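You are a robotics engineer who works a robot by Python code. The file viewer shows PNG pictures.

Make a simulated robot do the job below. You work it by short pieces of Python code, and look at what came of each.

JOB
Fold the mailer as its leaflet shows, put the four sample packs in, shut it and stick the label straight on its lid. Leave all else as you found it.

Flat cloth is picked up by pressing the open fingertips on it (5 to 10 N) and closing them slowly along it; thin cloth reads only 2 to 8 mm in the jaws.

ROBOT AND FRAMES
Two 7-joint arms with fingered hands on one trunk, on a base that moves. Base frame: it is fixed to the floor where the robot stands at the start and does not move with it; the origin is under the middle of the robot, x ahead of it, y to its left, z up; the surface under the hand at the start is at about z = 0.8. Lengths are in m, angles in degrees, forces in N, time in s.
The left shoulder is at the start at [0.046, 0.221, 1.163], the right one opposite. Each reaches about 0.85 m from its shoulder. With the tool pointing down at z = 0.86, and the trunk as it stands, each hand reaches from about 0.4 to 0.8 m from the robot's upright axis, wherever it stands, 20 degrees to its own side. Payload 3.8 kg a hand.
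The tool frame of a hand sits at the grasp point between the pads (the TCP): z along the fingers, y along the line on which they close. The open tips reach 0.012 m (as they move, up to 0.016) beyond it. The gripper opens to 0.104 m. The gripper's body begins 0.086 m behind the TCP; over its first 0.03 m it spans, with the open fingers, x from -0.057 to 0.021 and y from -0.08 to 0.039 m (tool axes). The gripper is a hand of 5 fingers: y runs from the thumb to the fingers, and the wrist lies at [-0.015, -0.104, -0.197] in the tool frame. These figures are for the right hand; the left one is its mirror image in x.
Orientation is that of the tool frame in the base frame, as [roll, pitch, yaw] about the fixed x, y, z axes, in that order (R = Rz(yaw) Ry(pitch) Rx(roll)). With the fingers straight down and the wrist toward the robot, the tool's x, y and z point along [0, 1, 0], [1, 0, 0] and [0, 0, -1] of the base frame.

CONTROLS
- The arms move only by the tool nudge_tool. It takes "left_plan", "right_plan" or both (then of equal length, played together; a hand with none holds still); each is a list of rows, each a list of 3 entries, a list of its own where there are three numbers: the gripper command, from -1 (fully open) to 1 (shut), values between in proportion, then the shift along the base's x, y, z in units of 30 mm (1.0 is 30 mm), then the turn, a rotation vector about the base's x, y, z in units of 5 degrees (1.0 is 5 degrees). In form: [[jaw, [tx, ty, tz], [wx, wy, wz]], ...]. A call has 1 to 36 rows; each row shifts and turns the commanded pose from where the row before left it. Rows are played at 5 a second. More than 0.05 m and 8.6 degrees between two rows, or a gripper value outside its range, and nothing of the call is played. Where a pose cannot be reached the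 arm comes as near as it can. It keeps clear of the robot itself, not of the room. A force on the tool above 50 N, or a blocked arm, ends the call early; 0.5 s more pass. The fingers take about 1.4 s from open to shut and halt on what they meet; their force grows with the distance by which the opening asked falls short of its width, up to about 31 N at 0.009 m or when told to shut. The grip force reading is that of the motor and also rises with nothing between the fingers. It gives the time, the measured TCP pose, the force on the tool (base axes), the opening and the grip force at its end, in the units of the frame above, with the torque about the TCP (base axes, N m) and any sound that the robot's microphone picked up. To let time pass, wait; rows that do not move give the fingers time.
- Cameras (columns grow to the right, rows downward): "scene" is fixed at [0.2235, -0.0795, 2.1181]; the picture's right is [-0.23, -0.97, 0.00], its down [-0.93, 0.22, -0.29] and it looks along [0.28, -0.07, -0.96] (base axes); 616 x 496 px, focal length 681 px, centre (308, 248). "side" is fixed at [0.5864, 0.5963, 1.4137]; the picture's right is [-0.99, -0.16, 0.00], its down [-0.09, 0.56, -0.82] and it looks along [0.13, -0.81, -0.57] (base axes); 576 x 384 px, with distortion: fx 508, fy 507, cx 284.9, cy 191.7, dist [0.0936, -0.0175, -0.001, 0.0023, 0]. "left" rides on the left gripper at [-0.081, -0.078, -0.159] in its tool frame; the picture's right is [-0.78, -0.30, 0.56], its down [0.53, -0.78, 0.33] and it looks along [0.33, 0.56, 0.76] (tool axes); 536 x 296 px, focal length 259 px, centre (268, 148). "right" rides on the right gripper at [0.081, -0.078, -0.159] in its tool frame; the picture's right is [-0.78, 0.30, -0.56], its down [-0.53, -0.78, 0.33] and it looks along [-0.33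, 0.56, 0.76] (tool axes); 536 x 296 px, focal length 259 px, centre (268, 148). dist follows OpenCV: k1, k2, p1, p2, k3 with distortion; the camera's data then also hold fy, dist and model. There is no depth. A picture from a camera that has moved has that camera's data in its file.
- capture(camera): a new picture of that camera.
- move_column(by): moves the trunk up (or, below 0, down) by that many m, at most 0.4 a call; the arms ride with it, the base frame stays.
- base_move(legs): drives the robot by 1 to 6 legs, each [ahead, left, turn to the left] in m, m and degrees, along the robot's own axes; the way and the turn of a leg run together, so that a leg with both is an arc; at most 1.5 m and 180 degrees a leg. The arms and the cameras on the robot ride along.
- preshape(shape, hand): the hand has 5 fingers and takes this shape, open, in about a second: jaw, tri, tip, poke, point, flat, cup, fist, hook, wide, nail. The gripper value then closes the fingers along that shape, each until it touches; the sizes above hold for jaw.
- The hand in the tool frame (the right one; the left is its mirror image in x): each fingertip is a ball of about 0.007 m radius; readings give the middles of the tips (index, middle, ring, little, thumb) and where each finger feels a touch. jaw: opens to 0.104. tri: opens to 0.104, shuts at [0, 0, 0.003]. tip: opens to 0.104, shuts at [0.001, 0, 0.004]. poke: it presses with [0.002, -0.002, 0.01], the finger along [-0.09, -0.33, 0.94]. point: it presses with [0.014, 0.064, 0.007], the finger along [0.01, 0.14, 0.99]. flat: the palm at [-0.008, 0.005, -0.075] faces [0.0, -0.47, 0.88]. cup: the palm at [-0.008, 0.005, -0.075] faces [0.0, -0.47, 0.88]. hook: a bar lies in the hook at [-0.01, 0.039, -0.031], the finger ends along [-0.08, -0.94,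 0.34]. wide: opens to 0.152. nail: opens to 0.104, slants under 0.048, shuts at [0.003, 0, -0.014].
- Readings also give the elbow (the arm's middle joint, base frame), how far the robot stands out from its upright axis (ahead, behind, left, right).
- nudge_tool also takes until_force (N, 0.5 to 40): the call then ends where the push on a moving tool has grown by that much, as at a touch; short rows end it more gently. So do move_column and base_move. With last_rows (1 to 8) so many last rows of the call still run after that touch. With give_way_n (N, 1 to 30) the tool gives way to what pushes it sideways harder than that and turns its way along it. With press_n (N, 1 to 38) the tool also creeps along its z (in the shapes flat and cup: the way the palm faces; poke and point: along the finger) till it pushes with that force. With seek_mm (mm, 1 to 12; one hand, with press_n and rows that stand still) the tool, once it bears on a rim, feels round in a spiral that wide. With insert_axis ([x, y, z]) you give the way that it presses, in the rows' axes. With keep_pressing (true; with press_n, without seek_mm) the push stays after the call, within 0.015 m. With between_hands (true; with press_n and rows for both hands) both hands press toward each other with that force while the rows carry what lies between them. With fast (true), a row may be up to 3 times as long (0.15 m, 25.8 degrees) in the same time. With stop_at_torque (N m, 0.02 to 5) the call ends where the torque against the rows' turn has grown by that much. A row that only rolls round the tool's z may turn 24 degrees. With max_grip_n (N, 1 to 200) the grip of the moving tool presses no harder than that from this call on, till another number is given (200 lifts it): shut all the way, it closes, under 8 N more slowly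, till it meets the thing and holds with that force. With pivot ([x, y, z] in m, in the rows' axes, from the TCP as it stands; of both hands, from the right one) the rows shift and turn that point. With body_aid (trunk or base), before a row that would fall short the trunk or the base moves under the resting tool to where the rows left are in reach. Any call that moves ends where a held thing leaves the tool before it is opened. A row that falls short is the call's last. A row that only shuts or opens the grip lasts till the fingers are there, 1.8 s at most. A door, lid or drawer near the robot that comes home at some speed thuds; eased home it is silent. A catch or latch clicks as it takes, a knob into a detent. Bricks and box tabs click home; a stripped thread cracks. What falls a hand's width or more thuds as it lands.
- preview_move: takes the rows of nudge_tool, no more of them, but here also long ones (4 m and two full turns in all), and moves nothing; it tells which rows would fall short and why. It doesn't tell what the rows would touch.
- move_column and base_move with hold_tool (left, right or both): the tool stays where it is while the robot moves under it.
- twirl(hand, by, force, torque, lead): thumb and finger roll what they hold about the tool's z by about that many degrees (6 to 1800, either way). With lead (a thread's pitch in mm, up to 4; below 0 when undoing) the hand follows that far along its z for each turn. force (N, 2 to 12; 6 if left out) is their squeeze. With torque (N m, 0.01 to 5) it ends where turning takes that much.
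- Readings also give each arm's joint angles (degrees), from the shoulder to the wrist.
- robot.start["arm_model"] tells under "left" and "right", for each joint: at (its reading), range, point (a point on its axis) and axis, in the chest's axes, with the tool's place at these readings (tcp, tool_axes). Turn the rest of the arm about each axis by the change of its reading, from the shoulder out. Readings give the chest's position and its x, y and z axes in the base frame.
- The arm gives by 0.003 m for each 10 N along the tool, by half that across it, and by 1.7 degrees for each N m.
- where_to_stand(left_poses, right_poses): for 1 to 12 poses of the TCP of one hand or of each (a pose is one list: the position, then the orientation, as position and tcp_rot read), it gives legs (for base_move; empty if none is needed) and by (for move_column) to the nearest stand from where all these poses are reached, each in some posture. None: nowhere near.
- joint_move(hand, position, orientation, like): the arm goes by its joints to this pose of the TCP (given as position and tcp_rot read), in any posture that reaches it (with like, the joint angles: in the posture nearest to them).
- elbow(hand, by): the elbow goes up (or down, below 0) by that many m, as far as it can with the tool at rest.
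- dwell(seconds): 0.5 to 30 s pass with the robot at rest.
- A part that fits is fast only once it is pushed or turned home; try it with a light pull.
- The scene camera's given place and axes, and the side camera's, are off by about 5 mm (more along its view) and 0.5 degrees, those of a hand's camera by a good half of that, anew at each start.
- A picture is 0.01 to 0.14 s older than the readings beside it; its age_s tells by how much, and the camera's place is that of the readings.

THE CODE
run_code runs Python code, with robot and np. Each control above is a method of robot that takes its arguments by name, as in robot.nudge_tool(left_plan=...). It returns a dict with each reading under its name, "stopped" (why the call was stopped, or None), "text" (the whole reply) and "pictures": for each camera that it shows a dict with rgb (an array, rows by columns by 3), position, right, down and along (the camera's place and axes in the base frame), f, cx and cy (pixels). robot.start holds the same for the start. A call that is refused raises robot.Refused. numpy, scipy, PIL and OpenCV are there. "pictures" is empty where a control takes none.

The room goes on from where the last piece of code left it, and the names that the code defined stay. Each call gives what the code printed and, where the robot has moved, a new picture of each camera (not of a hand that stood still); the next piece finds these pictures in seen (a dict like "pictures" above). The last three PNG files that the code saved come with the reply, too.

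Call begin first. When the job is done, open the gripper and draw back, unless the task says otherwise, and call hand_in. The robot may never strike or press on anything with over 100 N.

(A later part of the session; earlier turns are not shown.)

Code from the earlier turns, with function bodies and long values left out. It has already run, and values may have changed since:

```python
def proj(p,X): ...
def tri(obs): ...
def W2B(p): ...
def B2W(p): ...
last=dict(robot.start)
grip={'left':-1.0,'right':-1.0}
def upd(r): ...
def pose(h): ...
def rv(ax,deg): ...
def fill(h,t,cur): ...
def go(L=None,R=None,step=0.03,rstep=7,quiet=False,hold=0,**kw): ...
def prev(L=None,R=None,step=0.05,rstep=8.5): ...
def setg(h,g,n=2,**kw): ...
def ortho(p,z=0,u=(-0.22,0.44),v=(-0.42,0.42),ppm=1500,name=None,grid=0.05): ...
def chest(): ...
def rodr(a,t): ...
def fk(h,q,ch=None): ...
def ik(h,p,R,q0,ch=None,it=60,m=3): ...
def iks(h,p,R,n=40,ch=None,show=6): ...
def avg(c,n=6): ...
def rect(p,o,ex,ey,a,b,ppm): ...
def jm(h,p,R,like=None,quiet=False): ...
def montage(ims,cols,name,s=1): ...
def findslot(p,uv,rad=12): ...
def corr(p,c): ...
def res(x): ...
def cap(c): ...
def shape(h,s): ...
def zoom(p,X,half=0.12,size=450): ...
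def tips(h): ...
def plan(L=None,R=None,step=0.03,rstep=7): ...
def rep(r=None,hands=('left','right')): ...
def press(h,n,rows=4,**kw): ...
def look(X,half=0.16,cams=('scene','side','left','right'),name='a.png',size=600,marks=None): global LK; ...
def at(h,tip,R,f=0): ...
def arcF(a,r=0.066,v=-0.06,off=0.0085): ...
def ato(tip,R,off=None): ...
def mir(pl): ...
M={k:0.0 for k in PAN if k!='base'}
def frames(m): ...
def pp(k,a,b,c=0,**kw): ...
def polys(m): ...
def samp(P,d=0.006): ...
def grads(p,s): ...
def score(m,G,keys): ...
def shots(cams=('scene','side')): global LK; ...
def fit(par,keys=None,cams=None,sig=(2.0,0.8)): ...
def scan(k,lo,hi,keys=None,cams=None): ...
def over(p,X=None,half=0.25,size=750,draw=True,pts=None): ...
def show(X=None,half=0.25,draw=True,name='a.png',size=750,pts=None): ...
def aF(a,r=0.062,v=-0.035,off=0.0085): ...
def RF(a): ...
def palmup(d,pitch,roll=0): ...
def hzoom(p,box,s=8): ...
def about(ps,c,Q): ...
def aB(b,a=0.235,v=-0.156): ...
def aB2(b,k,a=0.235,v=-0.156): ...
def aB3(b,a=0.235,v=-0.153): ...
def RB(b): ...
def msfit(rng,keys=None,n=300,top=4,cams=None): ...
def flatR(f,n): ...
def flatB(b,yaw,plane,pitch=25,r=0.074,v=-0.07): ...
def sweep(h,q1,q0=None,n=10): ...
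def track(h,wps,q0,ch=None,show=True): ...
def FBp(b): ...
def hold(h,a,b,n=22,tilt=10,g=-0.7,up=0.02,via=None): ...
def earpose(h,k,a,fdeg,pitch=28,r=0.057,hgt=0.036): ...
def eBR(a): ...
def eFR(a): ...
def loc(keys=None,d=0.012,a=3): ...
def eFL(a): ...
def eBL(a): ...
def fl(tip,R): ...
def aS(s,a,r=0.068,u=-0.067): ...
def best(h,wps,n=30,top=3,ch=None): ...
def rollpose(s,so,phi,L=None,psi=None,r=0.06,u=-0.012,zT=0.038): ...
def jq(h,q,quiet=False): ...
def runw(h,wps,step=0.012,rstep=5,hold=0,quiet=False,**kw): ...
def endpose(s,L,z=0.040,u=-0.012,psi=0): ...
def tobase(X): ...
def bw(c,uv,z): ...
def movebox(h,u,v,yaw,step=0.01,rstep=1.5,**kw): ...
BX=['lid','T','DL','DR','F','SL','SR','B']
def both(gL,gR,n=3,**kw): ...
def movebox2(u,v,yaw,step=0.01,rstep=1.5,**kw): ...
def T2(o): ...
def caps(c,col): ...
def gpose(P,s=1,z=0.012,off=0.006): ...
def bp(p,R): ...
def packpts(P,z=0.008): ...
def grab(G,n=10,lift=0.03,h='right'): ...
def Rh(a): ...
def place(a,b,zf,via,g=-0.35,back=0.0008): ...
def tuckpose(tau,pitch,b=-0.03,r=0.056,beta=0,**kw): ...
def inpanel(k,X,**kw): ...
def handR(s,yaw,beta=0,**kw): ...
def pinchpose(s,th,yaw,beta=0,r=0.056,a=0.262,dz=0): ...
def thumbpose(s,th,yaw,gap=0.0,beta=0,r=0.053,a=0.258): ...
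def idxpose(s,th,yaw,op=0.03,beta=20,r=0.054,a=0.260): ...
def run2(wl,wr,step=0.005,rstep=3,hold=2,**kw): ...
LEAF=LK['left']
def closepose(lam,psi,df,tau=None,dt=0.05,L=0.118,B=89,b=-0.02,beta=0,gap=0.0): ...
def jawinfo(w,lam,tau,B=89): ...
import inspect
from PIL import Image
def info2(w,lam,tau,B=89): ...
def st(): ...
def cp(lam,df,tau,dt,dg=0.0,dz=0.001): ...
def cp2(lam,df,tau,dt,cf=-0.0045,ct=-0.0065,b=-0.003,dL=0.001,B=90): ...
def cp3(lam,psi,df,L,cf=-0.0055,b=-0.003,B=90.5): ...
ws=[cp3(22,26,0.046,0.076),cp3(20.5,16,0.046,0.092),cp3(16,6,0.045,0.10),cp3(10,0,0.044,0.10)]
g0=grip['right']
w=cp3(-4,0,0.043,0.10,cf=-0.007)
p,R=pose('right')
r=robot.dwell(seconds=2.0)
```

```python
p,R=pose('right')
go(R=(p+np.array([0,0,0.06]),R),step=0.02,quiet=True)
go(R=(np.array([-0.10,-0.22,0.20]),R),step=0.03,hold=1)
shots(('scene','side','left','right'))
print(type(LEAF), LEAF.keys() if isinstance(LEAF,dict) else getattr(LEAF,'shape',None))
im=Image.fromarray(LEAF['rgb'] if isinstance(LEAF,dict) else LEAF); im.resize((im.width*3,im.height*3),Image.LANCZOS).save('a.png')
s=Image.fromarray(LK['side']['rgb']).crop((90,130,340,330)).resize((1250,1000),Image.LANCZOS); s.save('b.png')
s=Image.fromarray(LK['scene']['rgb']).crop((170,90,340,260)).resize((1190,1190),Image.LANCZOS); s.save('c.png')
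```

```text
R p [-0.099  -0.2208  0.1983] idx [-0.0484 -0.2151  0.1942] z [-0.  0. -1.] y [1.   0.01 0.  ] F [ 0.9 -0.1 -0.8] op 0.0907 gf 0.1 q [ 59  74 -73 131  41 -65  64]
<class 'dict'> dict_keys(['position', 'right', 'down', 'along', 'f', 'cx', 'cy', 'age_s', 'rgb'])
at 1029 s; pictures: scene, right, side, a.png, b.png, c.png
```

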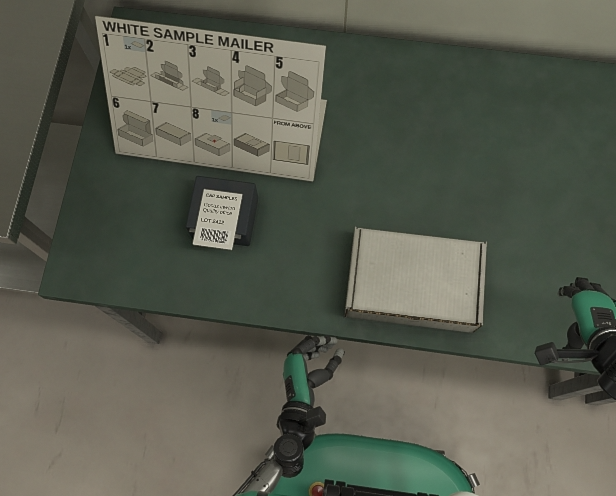

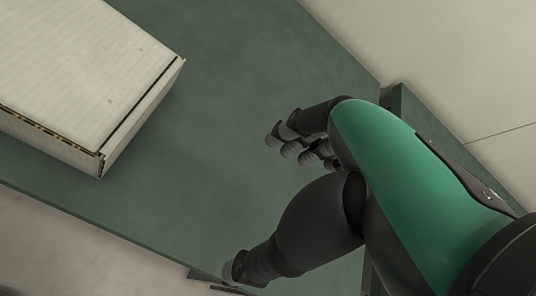

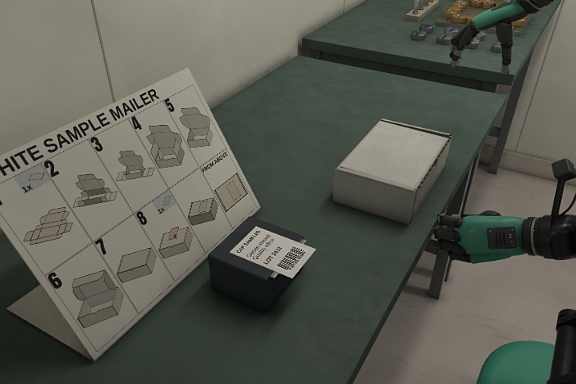

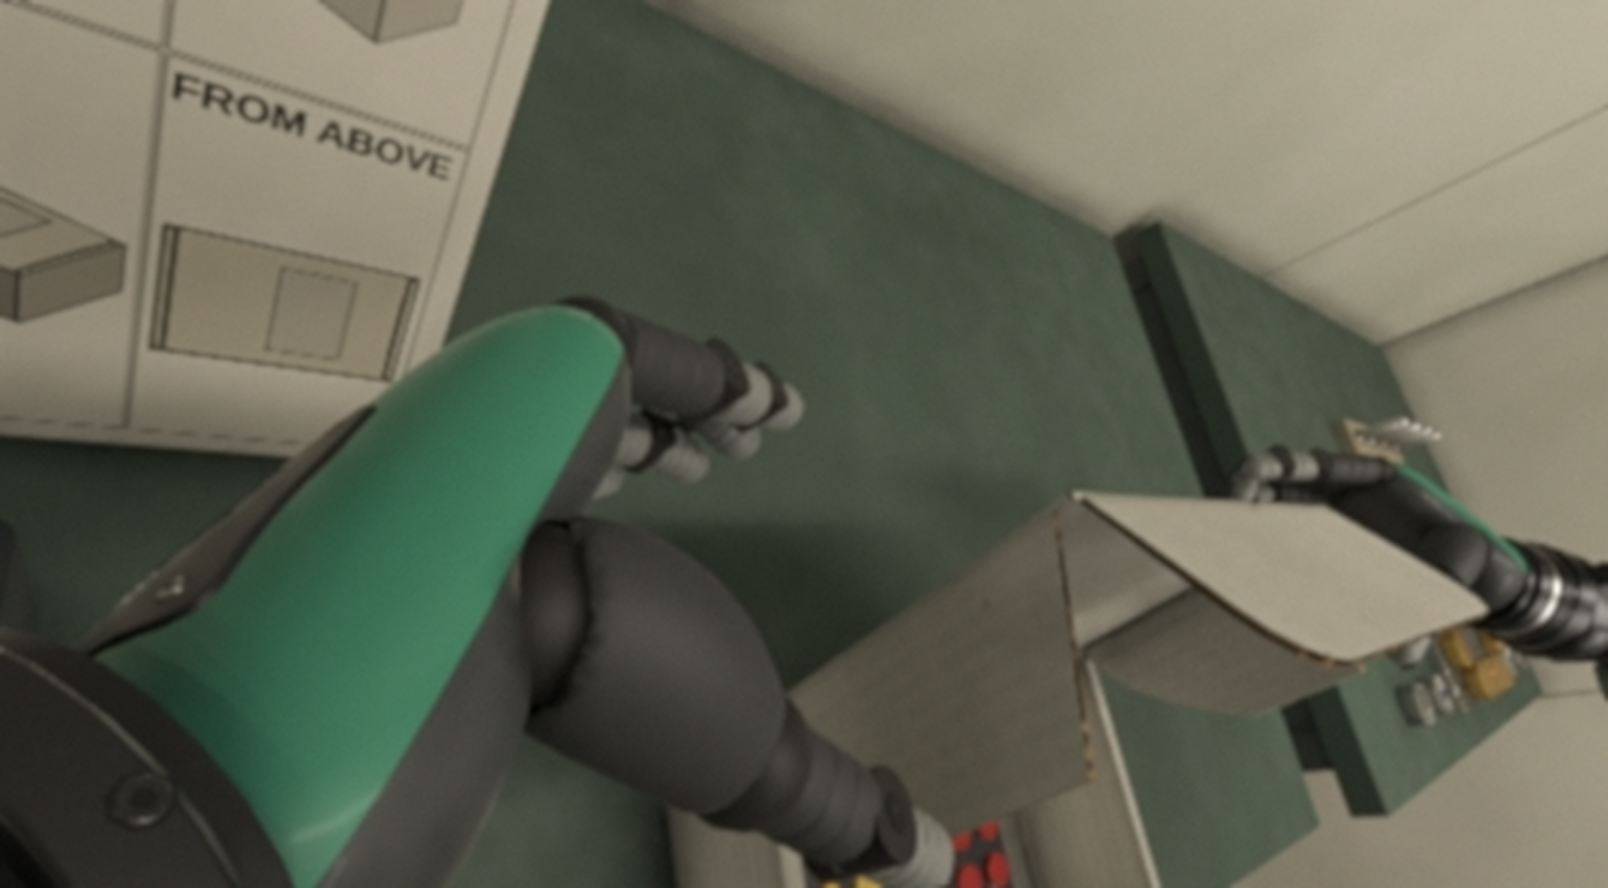

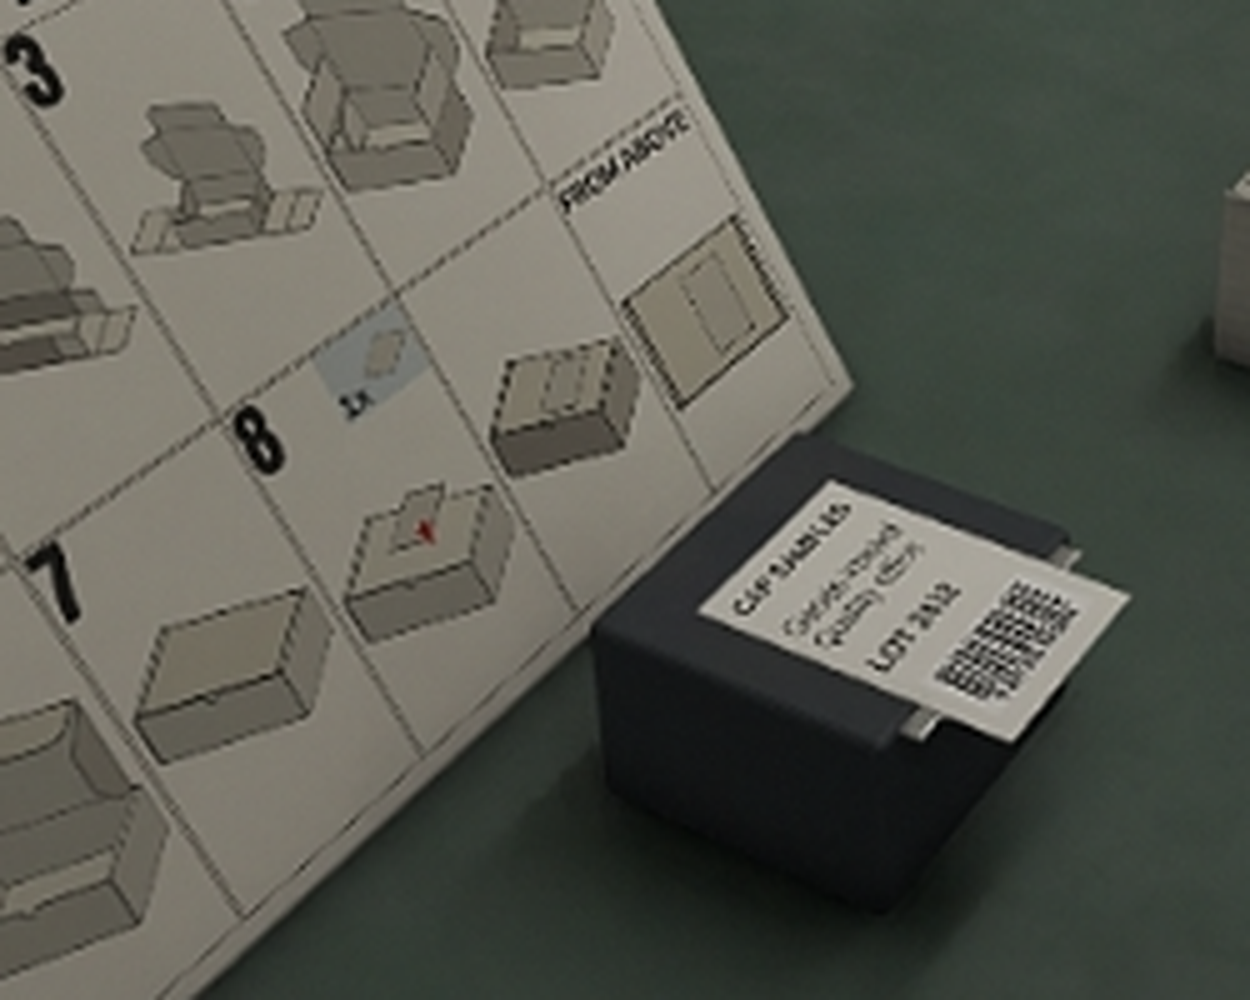

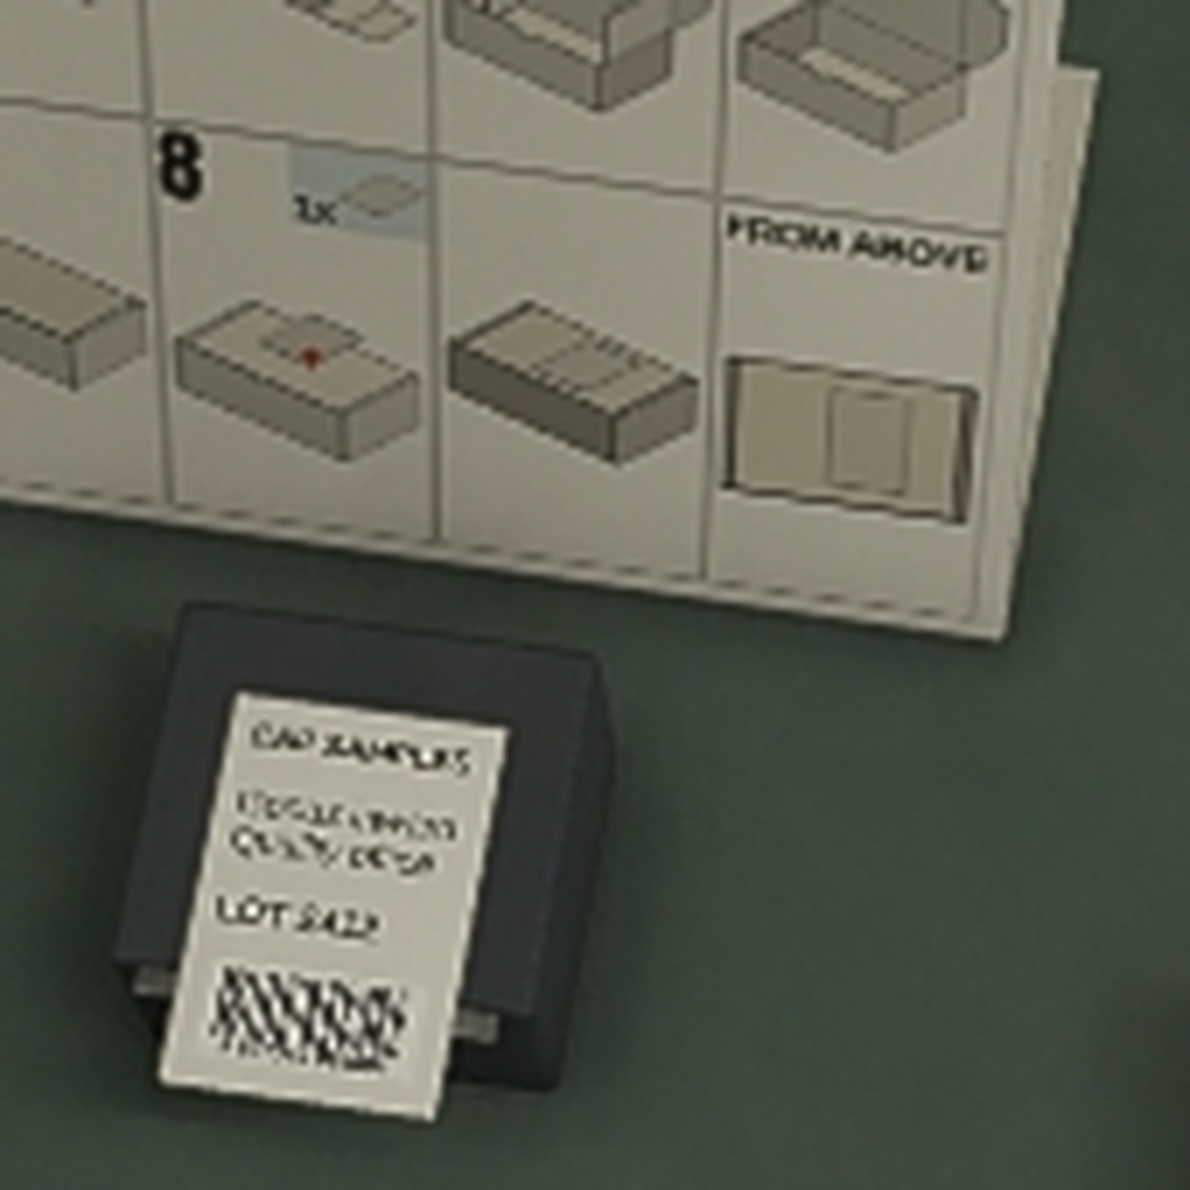

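```python
def RA(al,yaw=0):
    s,c=np.sin(np.radians(al)),np.cos(np.radians(al))
    return rv((0,0,1),yaw)@np.column_stack([[0,1,0],[s,0,c],[c,0,-s]])
r=robot.move_column(by=-0.10,hold_tool='both'); upd(r); rep(r)
print(last['chest position'], last['trunk travel left (down, up)'])
q0=last['left_joint angles']; print(q0)
pL,RL_=pose('left')
from scipy.spatial.transform import Rotation as Rot, Slerp
def slerpR(R0,R1,t): return Slerp([0,1],Rot.from_matrix([R0,R1]))(t).as_matrix()
wps=[(np.array([-0.15,0.2,0.14]),RL_,0),(np.array([-0.12,0.3,0.15]),slerpR(RL_,RA(28),0.5),0),(np.array([-0.08,0.40,0.14]),RA(28),0),(np.array([-0.06,0.40,0.08]),RA(28),0),(np.array([-0.004,0.40,0.08]),RA(28),0),(np.array([-0.01,0.40,0.17]),RA(28),0),(np.array([-0.06,0.2,0.17]),RA(28),0),(np.array([-0.06,0.0,0.15]),RA(28),0),(np.array([-0.06,0.0,0.10]),RA(40),0)]
track('left',wps,q0)
```

```text
L p [-0.1672  0.1512  0.05  ] idx [-0.155   0.1543  0.0545] z [ 0.62 -0.62 -0.48] y [0.71 0.71 0.  ] F [-0.8  0.5 -1. ] op 0.0081 gf 0.1 q [-35  43 -20 138 132  40 -35]
R p [-0.0989 -0.2206  0.1999] idx [-0.0483 -0.2152  0.196 ] z [ 0.  0. -1.] y [1.   0.01 0.  ] F [-0.1  0.3 -0.4] op 0.0907 gf 0.1 q [ 74  79 -65 138  58 -76  60]
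[0.0203, -0.1716, 1.1883] [-0.257, 0.199]
[-35.2, 43.4, -20.2, 138.2, 132.2, 40.4, -35.1]
[-22  86 -25 141 134  51   4] err 0.0454 el [-0.48  0.51  0.34]
[  69  101 -114  141  124   56  -19] err 0.0070 el [-0.52  0.52  0.39]
[  68   98 -113  121  100   61  -27] err 0.0000 el [-0.5   0.52  0.38]
[  65   85 -117  108  101   69  -24] err 0.0000 el [-0.45  0.51  0.35]
[  68   78 -114  101  105   65  -23] err 0.0000 el [-0.42  0.5   0.33]
[  75   92 -109  115  108   52  -30] err 0.0000 el [-0.47  0.52  0.37]
[  70   71 -112  135  124   80  -64] err 0.0001 el [-0.38  0.49  0.32]
[  58   28 -100  118  128   96  -83] err 0.0000 el [-0.28  0.34  0.21]
[ 52  29 -95 116 137  91 -85] err 0.0000 el [-0.29  0.34  0.2 ]
worst margin -45.4
at 1031 s; pictures: scene, side
```

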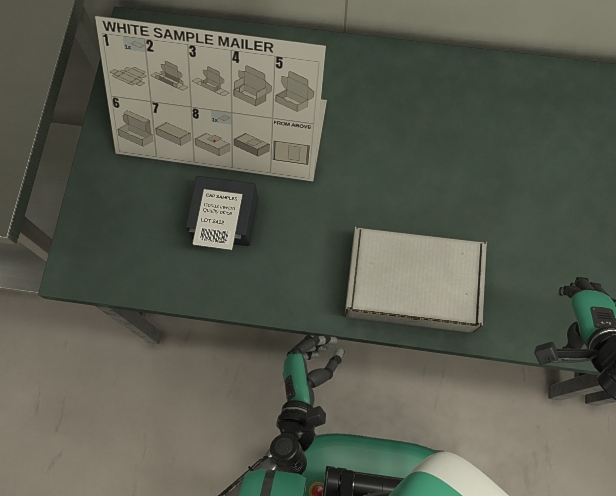

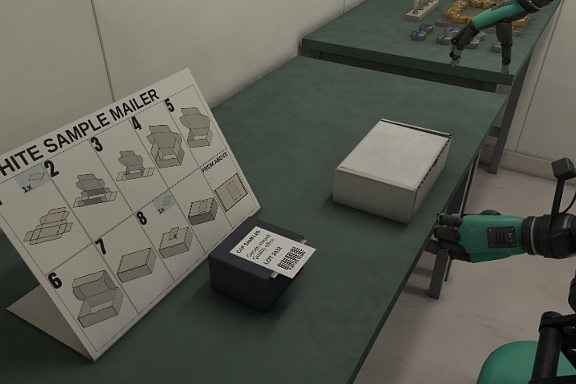

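```python
wps=[(np.array([-0.14,0.21,0.06]),slerpR(RL_,RA(28),0.2),0),(np.array([-0.10,0.27,0.075]),slerpR(RL_,RA(28),0.45),0),(np.array([-0.08,0.34,0.09]),slerpR(RL_,RA(28),0.75),0),(np.array([-0.07,0.40,0.09]),RA(28),0),(np.array([-0.004,0.40,0.08]),RA(28),0),(np.array([-0.01,0.40,0.16]),RA(28),0),(np.array([-0.04,0.2,0.16]),RA(28),0),(np.array([-0.06,0.0,0.15]),RA(28),0),(np.array([-0.06,0.0,0.10]),RA(40),0)]
track('left',wps,q0)
iks('left',np.array([-0.004,0.40,0.08]),RA(28))
iks('left',np.array([-0.06,0.0,0.11]),RA(28))
print(robot.start['arm_model']['left']['range'])
```

```text
[-37  50 -11 136 128  40 -36] err 0.0000 el [-0.6   0.44  0.23]
[-36  56  -5 131 120  39 -38] err 0.0000 el [-0.58  0.46  0.24]
[-40  60   3 123 100  39 -33] err 0.0000 el [-0.57  0.48  0.26]
[-40  65   4 111  81  45 -25] err 0.0000 el [-0.55  0.49  0.28]
[-15  60 -12 101  80  37 -25] err 0.0000 el [-0.51  0.47  0.23]
[-32  67   9 114  96  34 -35] err 0.0000 el [-0.53  0.49  0.28]
[ -9  47 -25 130 111  44 -83] err 0.0001 el [-0.51  0.43  0.18]
[   4   15  -51  118   97   53 -102] err 0.0000 el [-0.48  0.28  0.1 ]
[   2   12  -49  116  110   53 -111] err 0.0000 el [-0.49  0.26  0.09]
worst margin 6.2
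43 [ 35  79 -77 101 101  59 -25] elbow [-0.44  0.51  0.31] wrist [-0.23  0.41  0.08]
43 [-17  40   5 101  49  21  -9] elbow [-0.54  0.41  0.17] wrist [-0.23  0.41  0.08]
43 [-13  21  17 101 -21  16  46] elbow [-0.54  0.34  0.12] wrist [-0.23  0.41  0.08]
43 [ 13  77 -52 101  97  54 -26] elbow [-0.46  0.5   0.3 ] wrist [-0.23  0.41  0.08]
37 [-10  14  21 101 -44  20  65] elbow [-0.54  0.31  0.11] wrist [-0.23  0.41  0.08]
26 [ -5   3  29 101 -68  29  79] elbow [-0.51  0.25  0.09] wrist [-0.23  0.41  0.08]
32 [ 27  27 -75 111 108  75 -89] elbow [-0.38  0.33  0.13] wrist [-0.28  0.01  0.11]
32 [ 23  26 -72 111 -74 -72  90] elbow [-0.39  0.32  0.12] wrist [-0.28  0.01  0.11]
28 [  -8    5  -41  111 -100  -40   88] elbow [-0.53  0.23  0.09] wrist [-0.28  0.01  0.11]
16 [-16  -6 -33 111  64  27 -84] elbow [-0.57  0.17  0.11] wrist [-0.28  0.01  0.11]
7 [  73   20 -121  111  141  107  -67] elbow [-0.23  0.3   0.26] wrist [-0.28  0.01  0.11]
6 [ -22  -16  -27  111 -140  -19  112] elbow [-0.59  0.13  0.13] wrist [-0.28  0.01  0.11]
[[-66.0, 170.0], [-23.0, 147.0], [-147.0, 147.0], [2.0, 144.0], [-164.0, 164.0], [-115.0, 115.0], [-172.0, 172.0]]
at 1031 s; pictures: none, as the robot has not moved
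```

```python
g0=grip['left']
runw('left',[(w[0],w[1],g0) for w in wps[:3]]+[(np.array([-0.08,0.405,0.10]),RA(28),g0)],step=0.015,rstep=5,hold=1)
shape('left','tri')
print(np.round(last['left_fingertips'],4))
setg('left',1.0,n=3); print(np.round(last['left_fingertips'],4), last['left_opening'])
setg('left',0.35,n=3); print(np.round(last['left_fingertips'],4), last['left_opening'])
shots(('scene','side','left','right'))
im=Image.fromarray(LK['left']['rgb']); im.resize((im.width*3,im.height*3),Image.LANCZOS).save('a.png')
s=Image.fromarray(LK['side']['rgb']).crop((190,170,480,360)).resize((1450,950),Image.LANCZOS); s.save('b.png')
```

```text
L p [-0.0796  0.4026  0.099 ] idx [-0.0715  0.3956  0.1069] z [ 0.88 -0.   -0.47] y [ 0.47 -0.    0.88] F [ 0.1  0.8 -0.8] op 0.0081 gf 0.1 q [-46  64  10 114  81  44 -25]
[[-0.0078  0.0539  0.0046]
 [ 0.009   0.0571  0.0038]
 [ 0.0253 -0.008  -0.0508]
 [ 0.036  -0.0087 -0.0555]
 [-0.0003 -0.0579  0.0021]]
L p [-0.0797  0.4021  0.0979] idx [-0.0751  0.3931  0.0969] z [ 0.88  0.   -0.47] y [ 0.47 -0.    0.88] Fm [0.  0.  0.1] op 0.0 gf 31.0 q [-46  64  10 114  81  44 -25]
[[-0.009   0.0013  0.0045]
 [ 0.0086 -0.0007  0.003 ]
 [ 0.0244 -0.0062 -0.0587]
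 [ 0.036  -0.0068 -0.0654]
 [ 0.0001  0.0006  0.0007]] 0.0
L p [-0.0797  0.4021  0.0979] idx [-0.0655  0.3941  0.1168] z [ 0.88  0.   -0.47] y [ 0.47 -0.    0.88] Fm [ 0.1 -0.   0.1] op 0.0333 gf 0.1 q [-46  64  10 114  81  44 -25]
[[-0.0079  0.0234  0.0036]
 [ 0.0091  0.0231  0.0039]
 [ 0.0255 -0.0068 -0.0549]
 [ 0.0371 -0.0083 -0.0615]
 [ 0.0005 -0.0249  0.0026]] 0.0333
at 1043 s; pictures: scene, left, side, a.png, b.png
```

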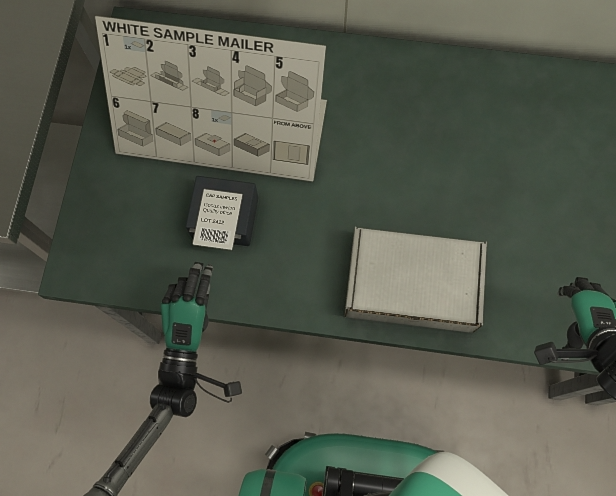

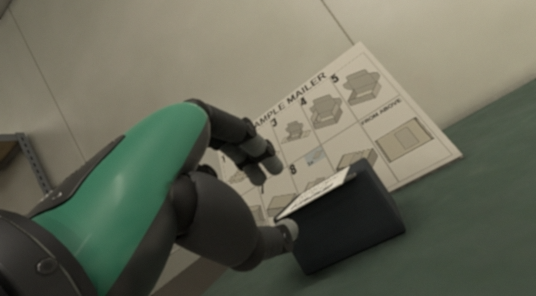

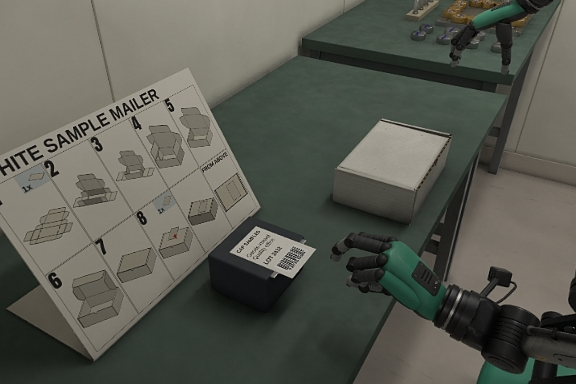

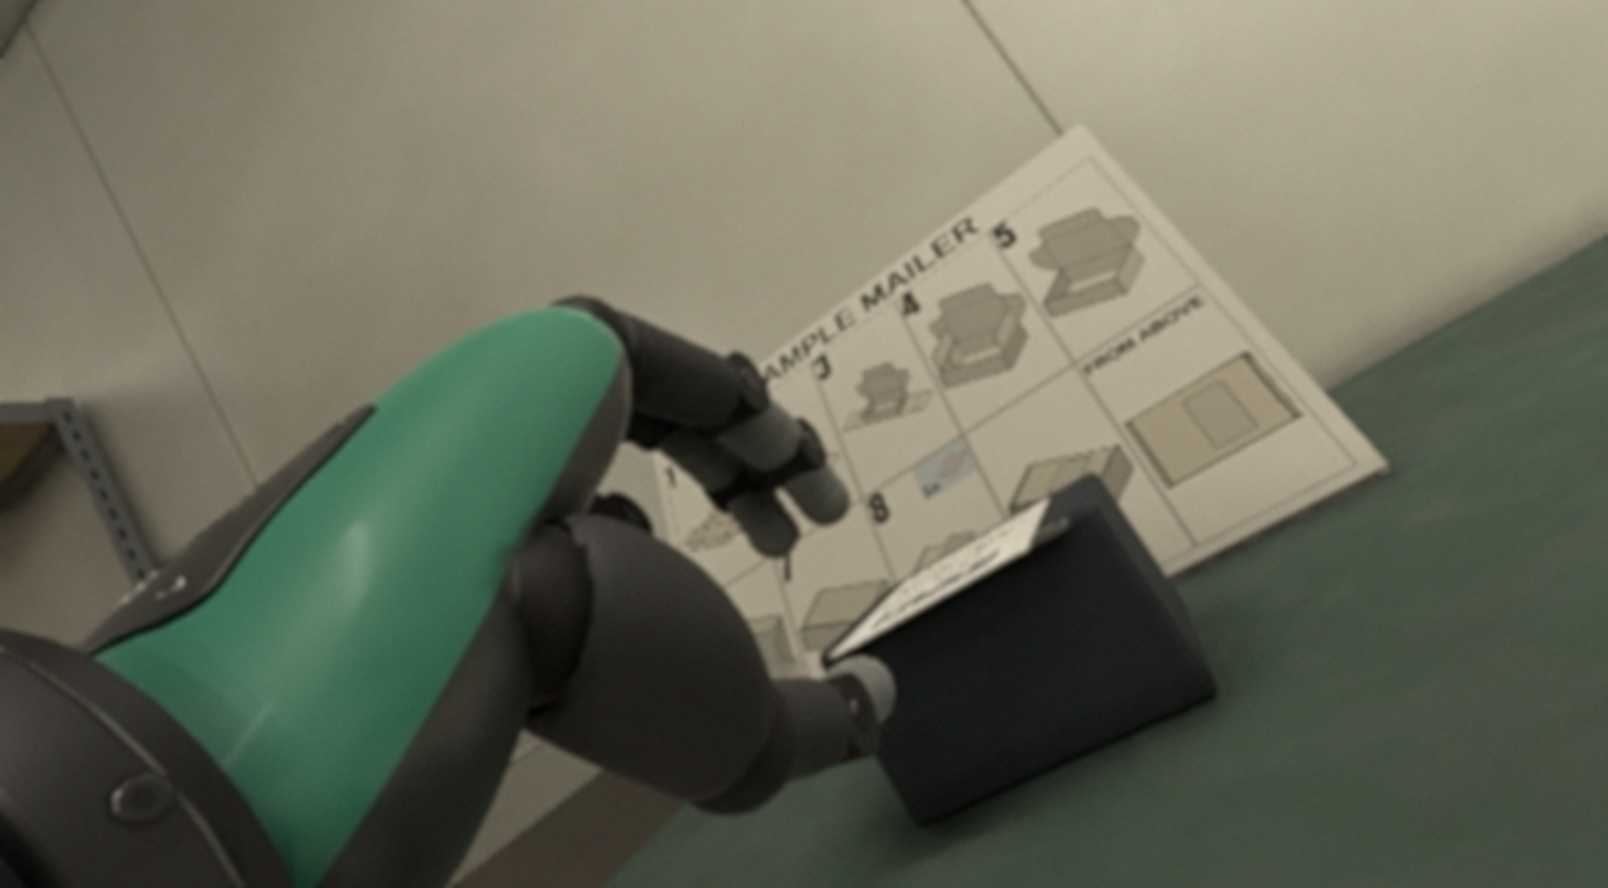

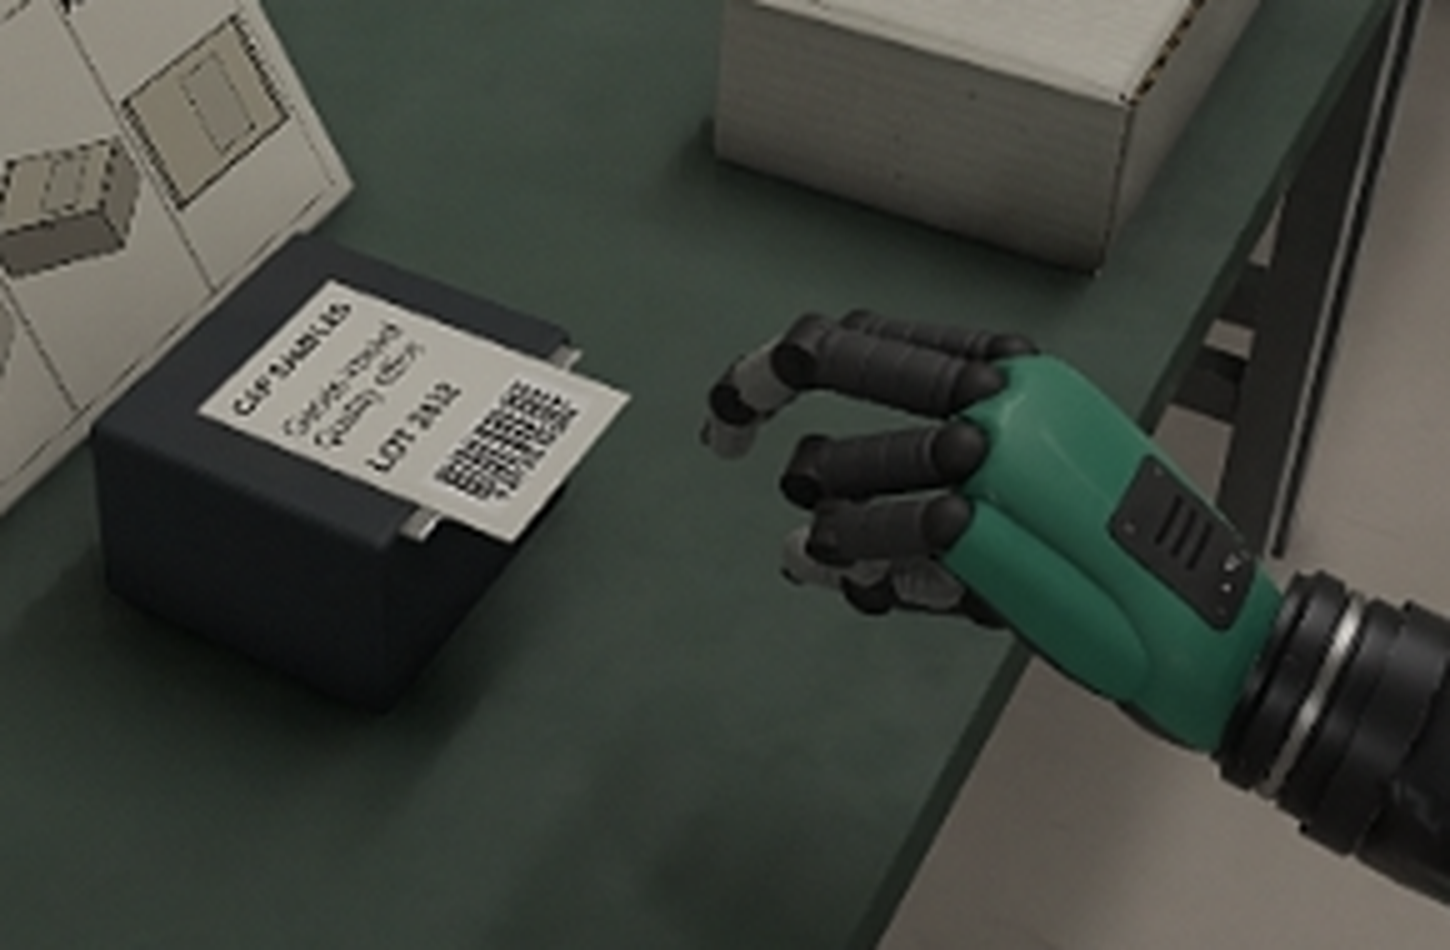

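```python
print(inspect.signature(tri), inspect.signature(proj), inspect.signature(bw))
LC=np.array([[-0.0115,0.3675,0.077],[-0.0115,0.444,0.077],[0.1025,0.444,0.077],[0.1025,0.3675,0.077]])
def P2(c,X):
    return np.array(proj(LK[c],W2B(np.array(X)))).ravel()[:2]
for c in ['left','side','scene']:
    try: print(c,[np.round(P2(c,X),1) for X in LC])
    except Exception as e: print(c,'ERR',e)
print(np.array([1031,549])/3-1/3,np.array([829,660])/3-1/3,np.array([1048,500])/3-1/3)
print('side',np.array([[632,397],[513,542],[197,410],[331,281]])/5+np.array([190,170])-0.4)
```

```text
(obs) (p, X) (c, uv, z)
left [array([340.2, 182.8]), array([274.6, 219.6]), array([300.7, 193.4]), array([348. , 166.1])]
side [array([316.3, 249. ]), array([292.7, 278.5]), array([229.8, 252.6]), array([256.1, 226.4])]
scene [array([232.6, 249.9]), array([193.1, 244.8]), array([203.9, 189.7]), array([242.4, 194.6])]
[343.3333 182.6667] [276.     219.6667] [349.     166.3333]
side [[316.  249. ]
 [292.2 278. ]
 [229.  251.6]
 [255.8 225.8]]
at 1043 s; pictures: none, as the robot has not moved
```

```python
R18=RA(18)
def mid2tcp(X,R): return np.array(X)-R@np.array([0,0,0.0035])
g0=grip['left']
pg=mid2tcp([0.0,0.4045,0.0775],R18)
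runw('left',[(pg+np.array([-0.05,0,0.003]),R18,g0)],step=0.01,rstep=4,hold=1)
runw('left',[(pg,R18,g0)],step=0.006,hold=3,until_force=4)
print(tips('left'))
shots(('scene','side','left'))
im=Image.fromarray(LK['left']['rgb']).crop((180,100,460,296)); im.resize((im.width*5,im.height*5),Image.LANCZOS).save('a.png')
s=Image.fromarray(LK['side']['rgb']).crop((190,170,480,360)).resize((1450,950),Image.LANCZOS); s.save('b.png')
print([np.round(P2('left',X),1) for X in LC])
```

```text
L p [-0.0523  0.4062  0.0819] idx [-0.0418  0.3984  0.1031] z [ 0.95 -0.   -0.31] y [0.31 0.   0.95] F [ 0.8  0.4 -0.5] op 0.0333 gf 0.0 q [-24  59 -10 100  69  54 -17]
L p [-0.0034  0.4037  0.0806] idx [0.0073 0.3957 0.1017] z [ 0.95 -0.   -0.31] y [ 0.31 -0.    0.95] Fm [ 0.1 -0.1 -0.2] op 0.0333 gf 0.2 q [-10  55 -15  93  66  47 -16]
[[ 0.0073  0.3957  0.1017]
 [ 0.0075  0.4127  0.1014]
 [-0.0576  0.4292  0.0914]
 [-0.0643  0.4408  0.0921]
 [-0.0087  0.4043  0.0561]]
[array([316.3, 179.1]), array([230.4, 229.6]), array([286.6, 209.1]), array([345.3, 175.8])]
at 1047 s; pictures: scene, left, side, a.png, b.png
```

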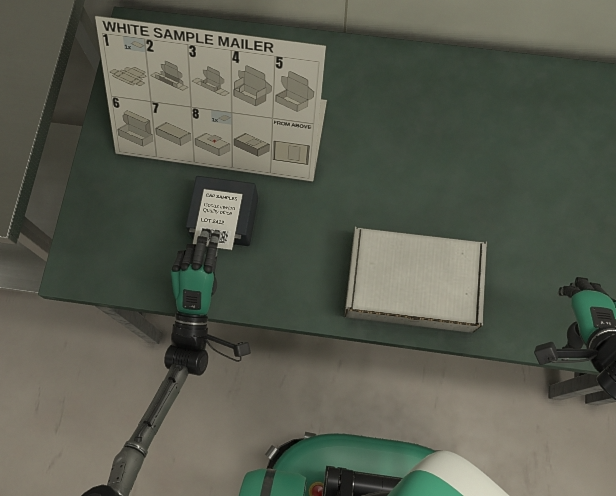

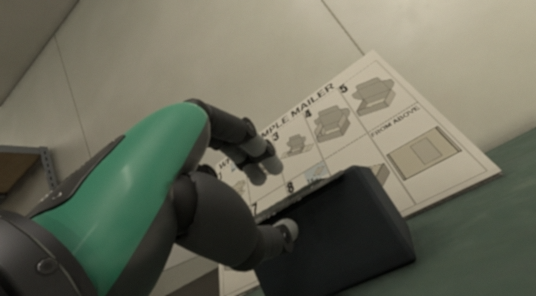

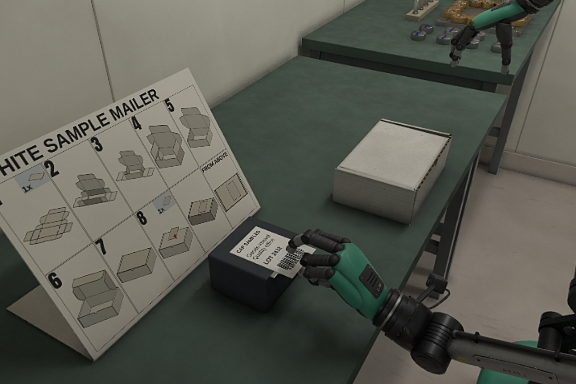

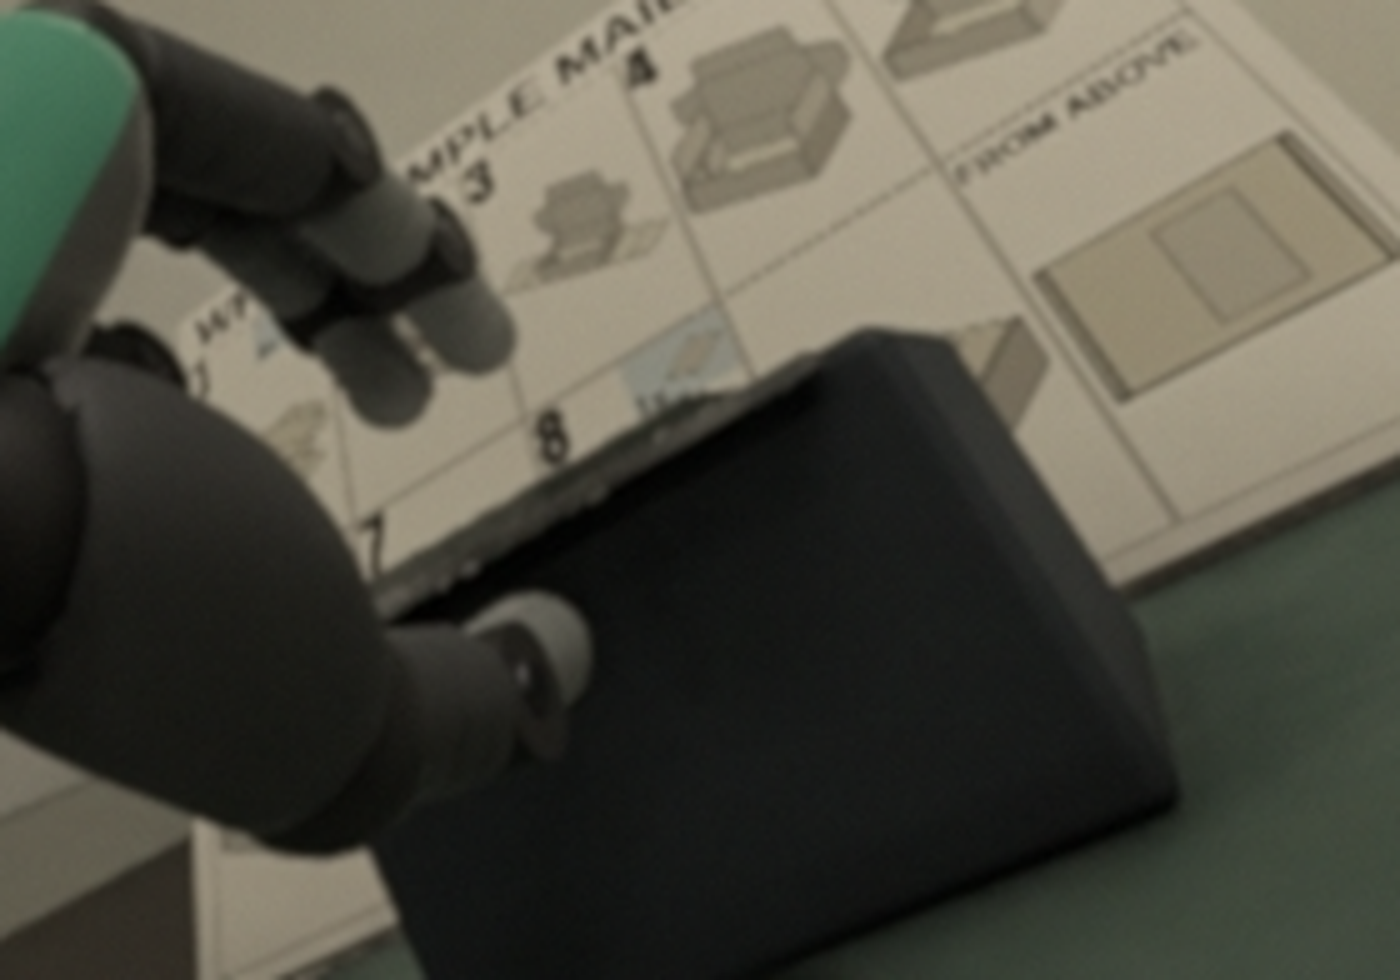

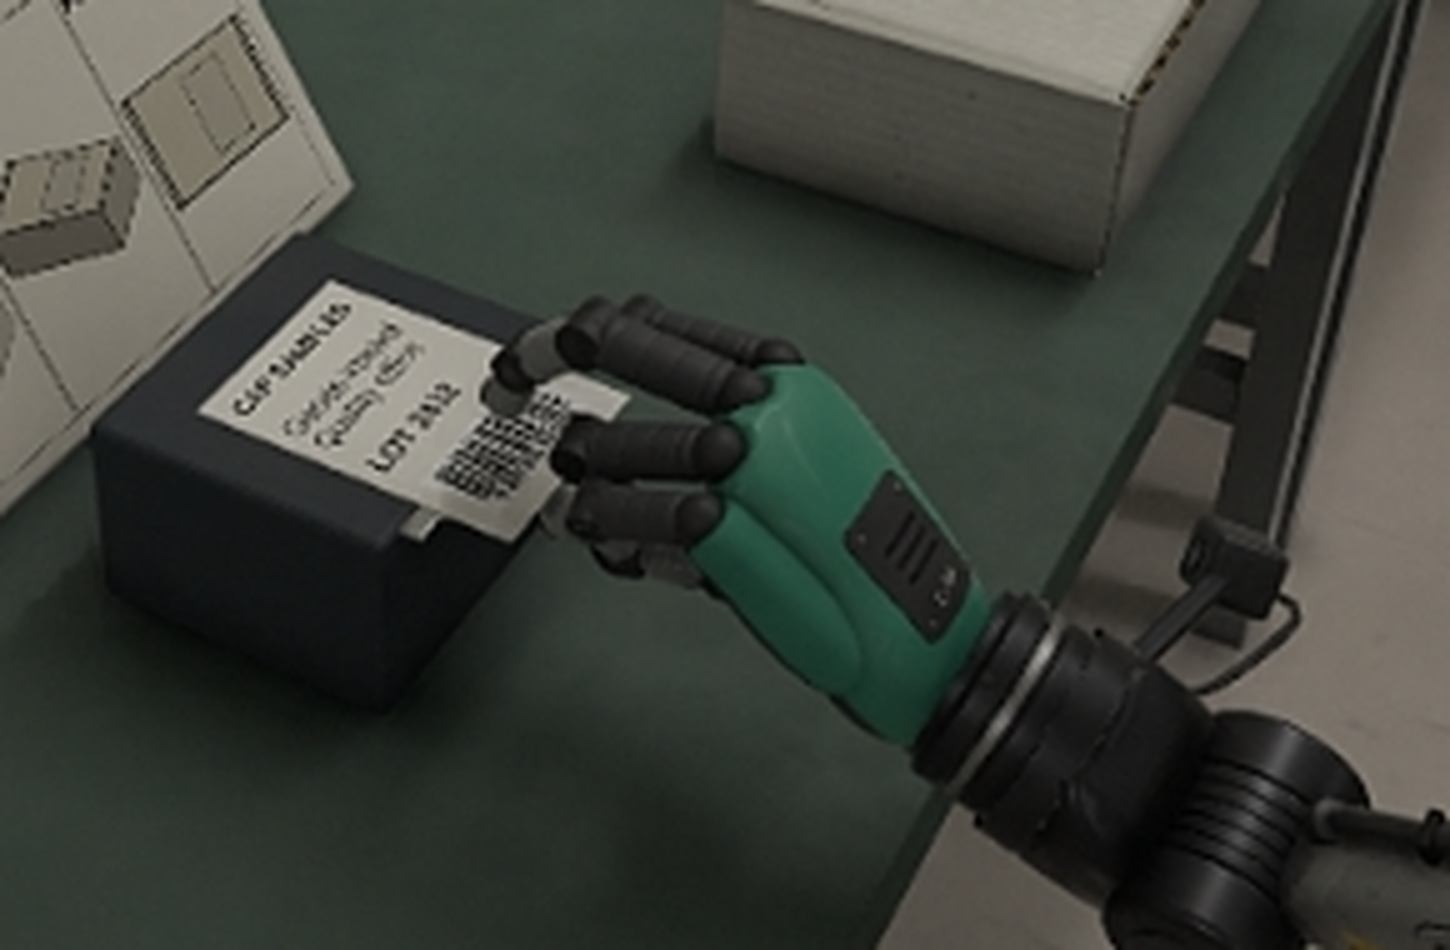

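```python
go(L=(pg+np.array([0.0005,0,-0.0003]),R18),step=0.002,hold=1)
setg('left',0.78,n=2); print(tips('left')[[0,1,4]])
setg('left',1.0,n=5,max_grip_n=7); print(np.round(last['left_fingertips'],4)[[0,1,4]]); print(tips('left')[[0,1,4]])
shots(('scene','side','left'))
im=Image.fromarray(LK['left']['rgb']).crop((180,100,460,296)); im.resize((im.width*5,im.height*5),Image.LANCZOS).save('a.png')
s=Image.fromarray(LK['side']['rgb']).crop((190,170,480,360)).resize((1450,950),Image.LANCZOS); s.save('b.png')
```

```text
L p [-0.0035  0.4049  0.078 ] idx [0.007  0.397  0.0992] z [ 0.95 -0.   -0.31] y [ 0.31 -0.    0.95] F [ 0.3 -0.4 -1.3] op 0.0333 gf 0.0 q [-10  55 -16  92  66  48 -15]
STOPPED: stopped in row 2 (left hand): the held thing left the tool; the commanded pose is now the measured one
L p [-0.0036  0.4048  0.078 ] idx [0.0038 0.3974 0.0893] z [ 0.95  0.   -0.31] y [0.31 0.   0.95] Fm [-0.1  0.1 -0.2] op 0.0113 gf 0.0 q [-10  55 -16  92  66  48 -15]
[[ 0.0038  0.3974  0.0893]
 [ 0.0038  0.4138  0.089 ]
 [-0.0045  0.405   0.0644]]
  > left_touch: [[-0.008, -0.0003, 0.0053], [0.0075, -0.0004, 0.005], -, -, [0.0003, -0.0019, 0.0009]]
L p [-0.0035  0.4047  0.0783] idx [0.0011 0.3969 0.081 ] z [ 0.95 -0.   -0.31] y [ 0.31 -0.    0.95] Fm [ 0.2 -0.3  0.5] op 0.0003 gf 6.6 q [-10  55 -16  92  66  48 -15]
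[[-0.0078  0.004   0.0035]
 [ 0.0081  0.0046  0.003 ]
 [ 0.     -0.0078  0.0024]]
[[ 0.0011  0.3969  0.081 ]
 [ 0.0008  0.4128  0.0818]
 [-0.0036  0.4047  0.0701]]
at 1052 s; pictures: scene, left, side, a.png, b.png
```

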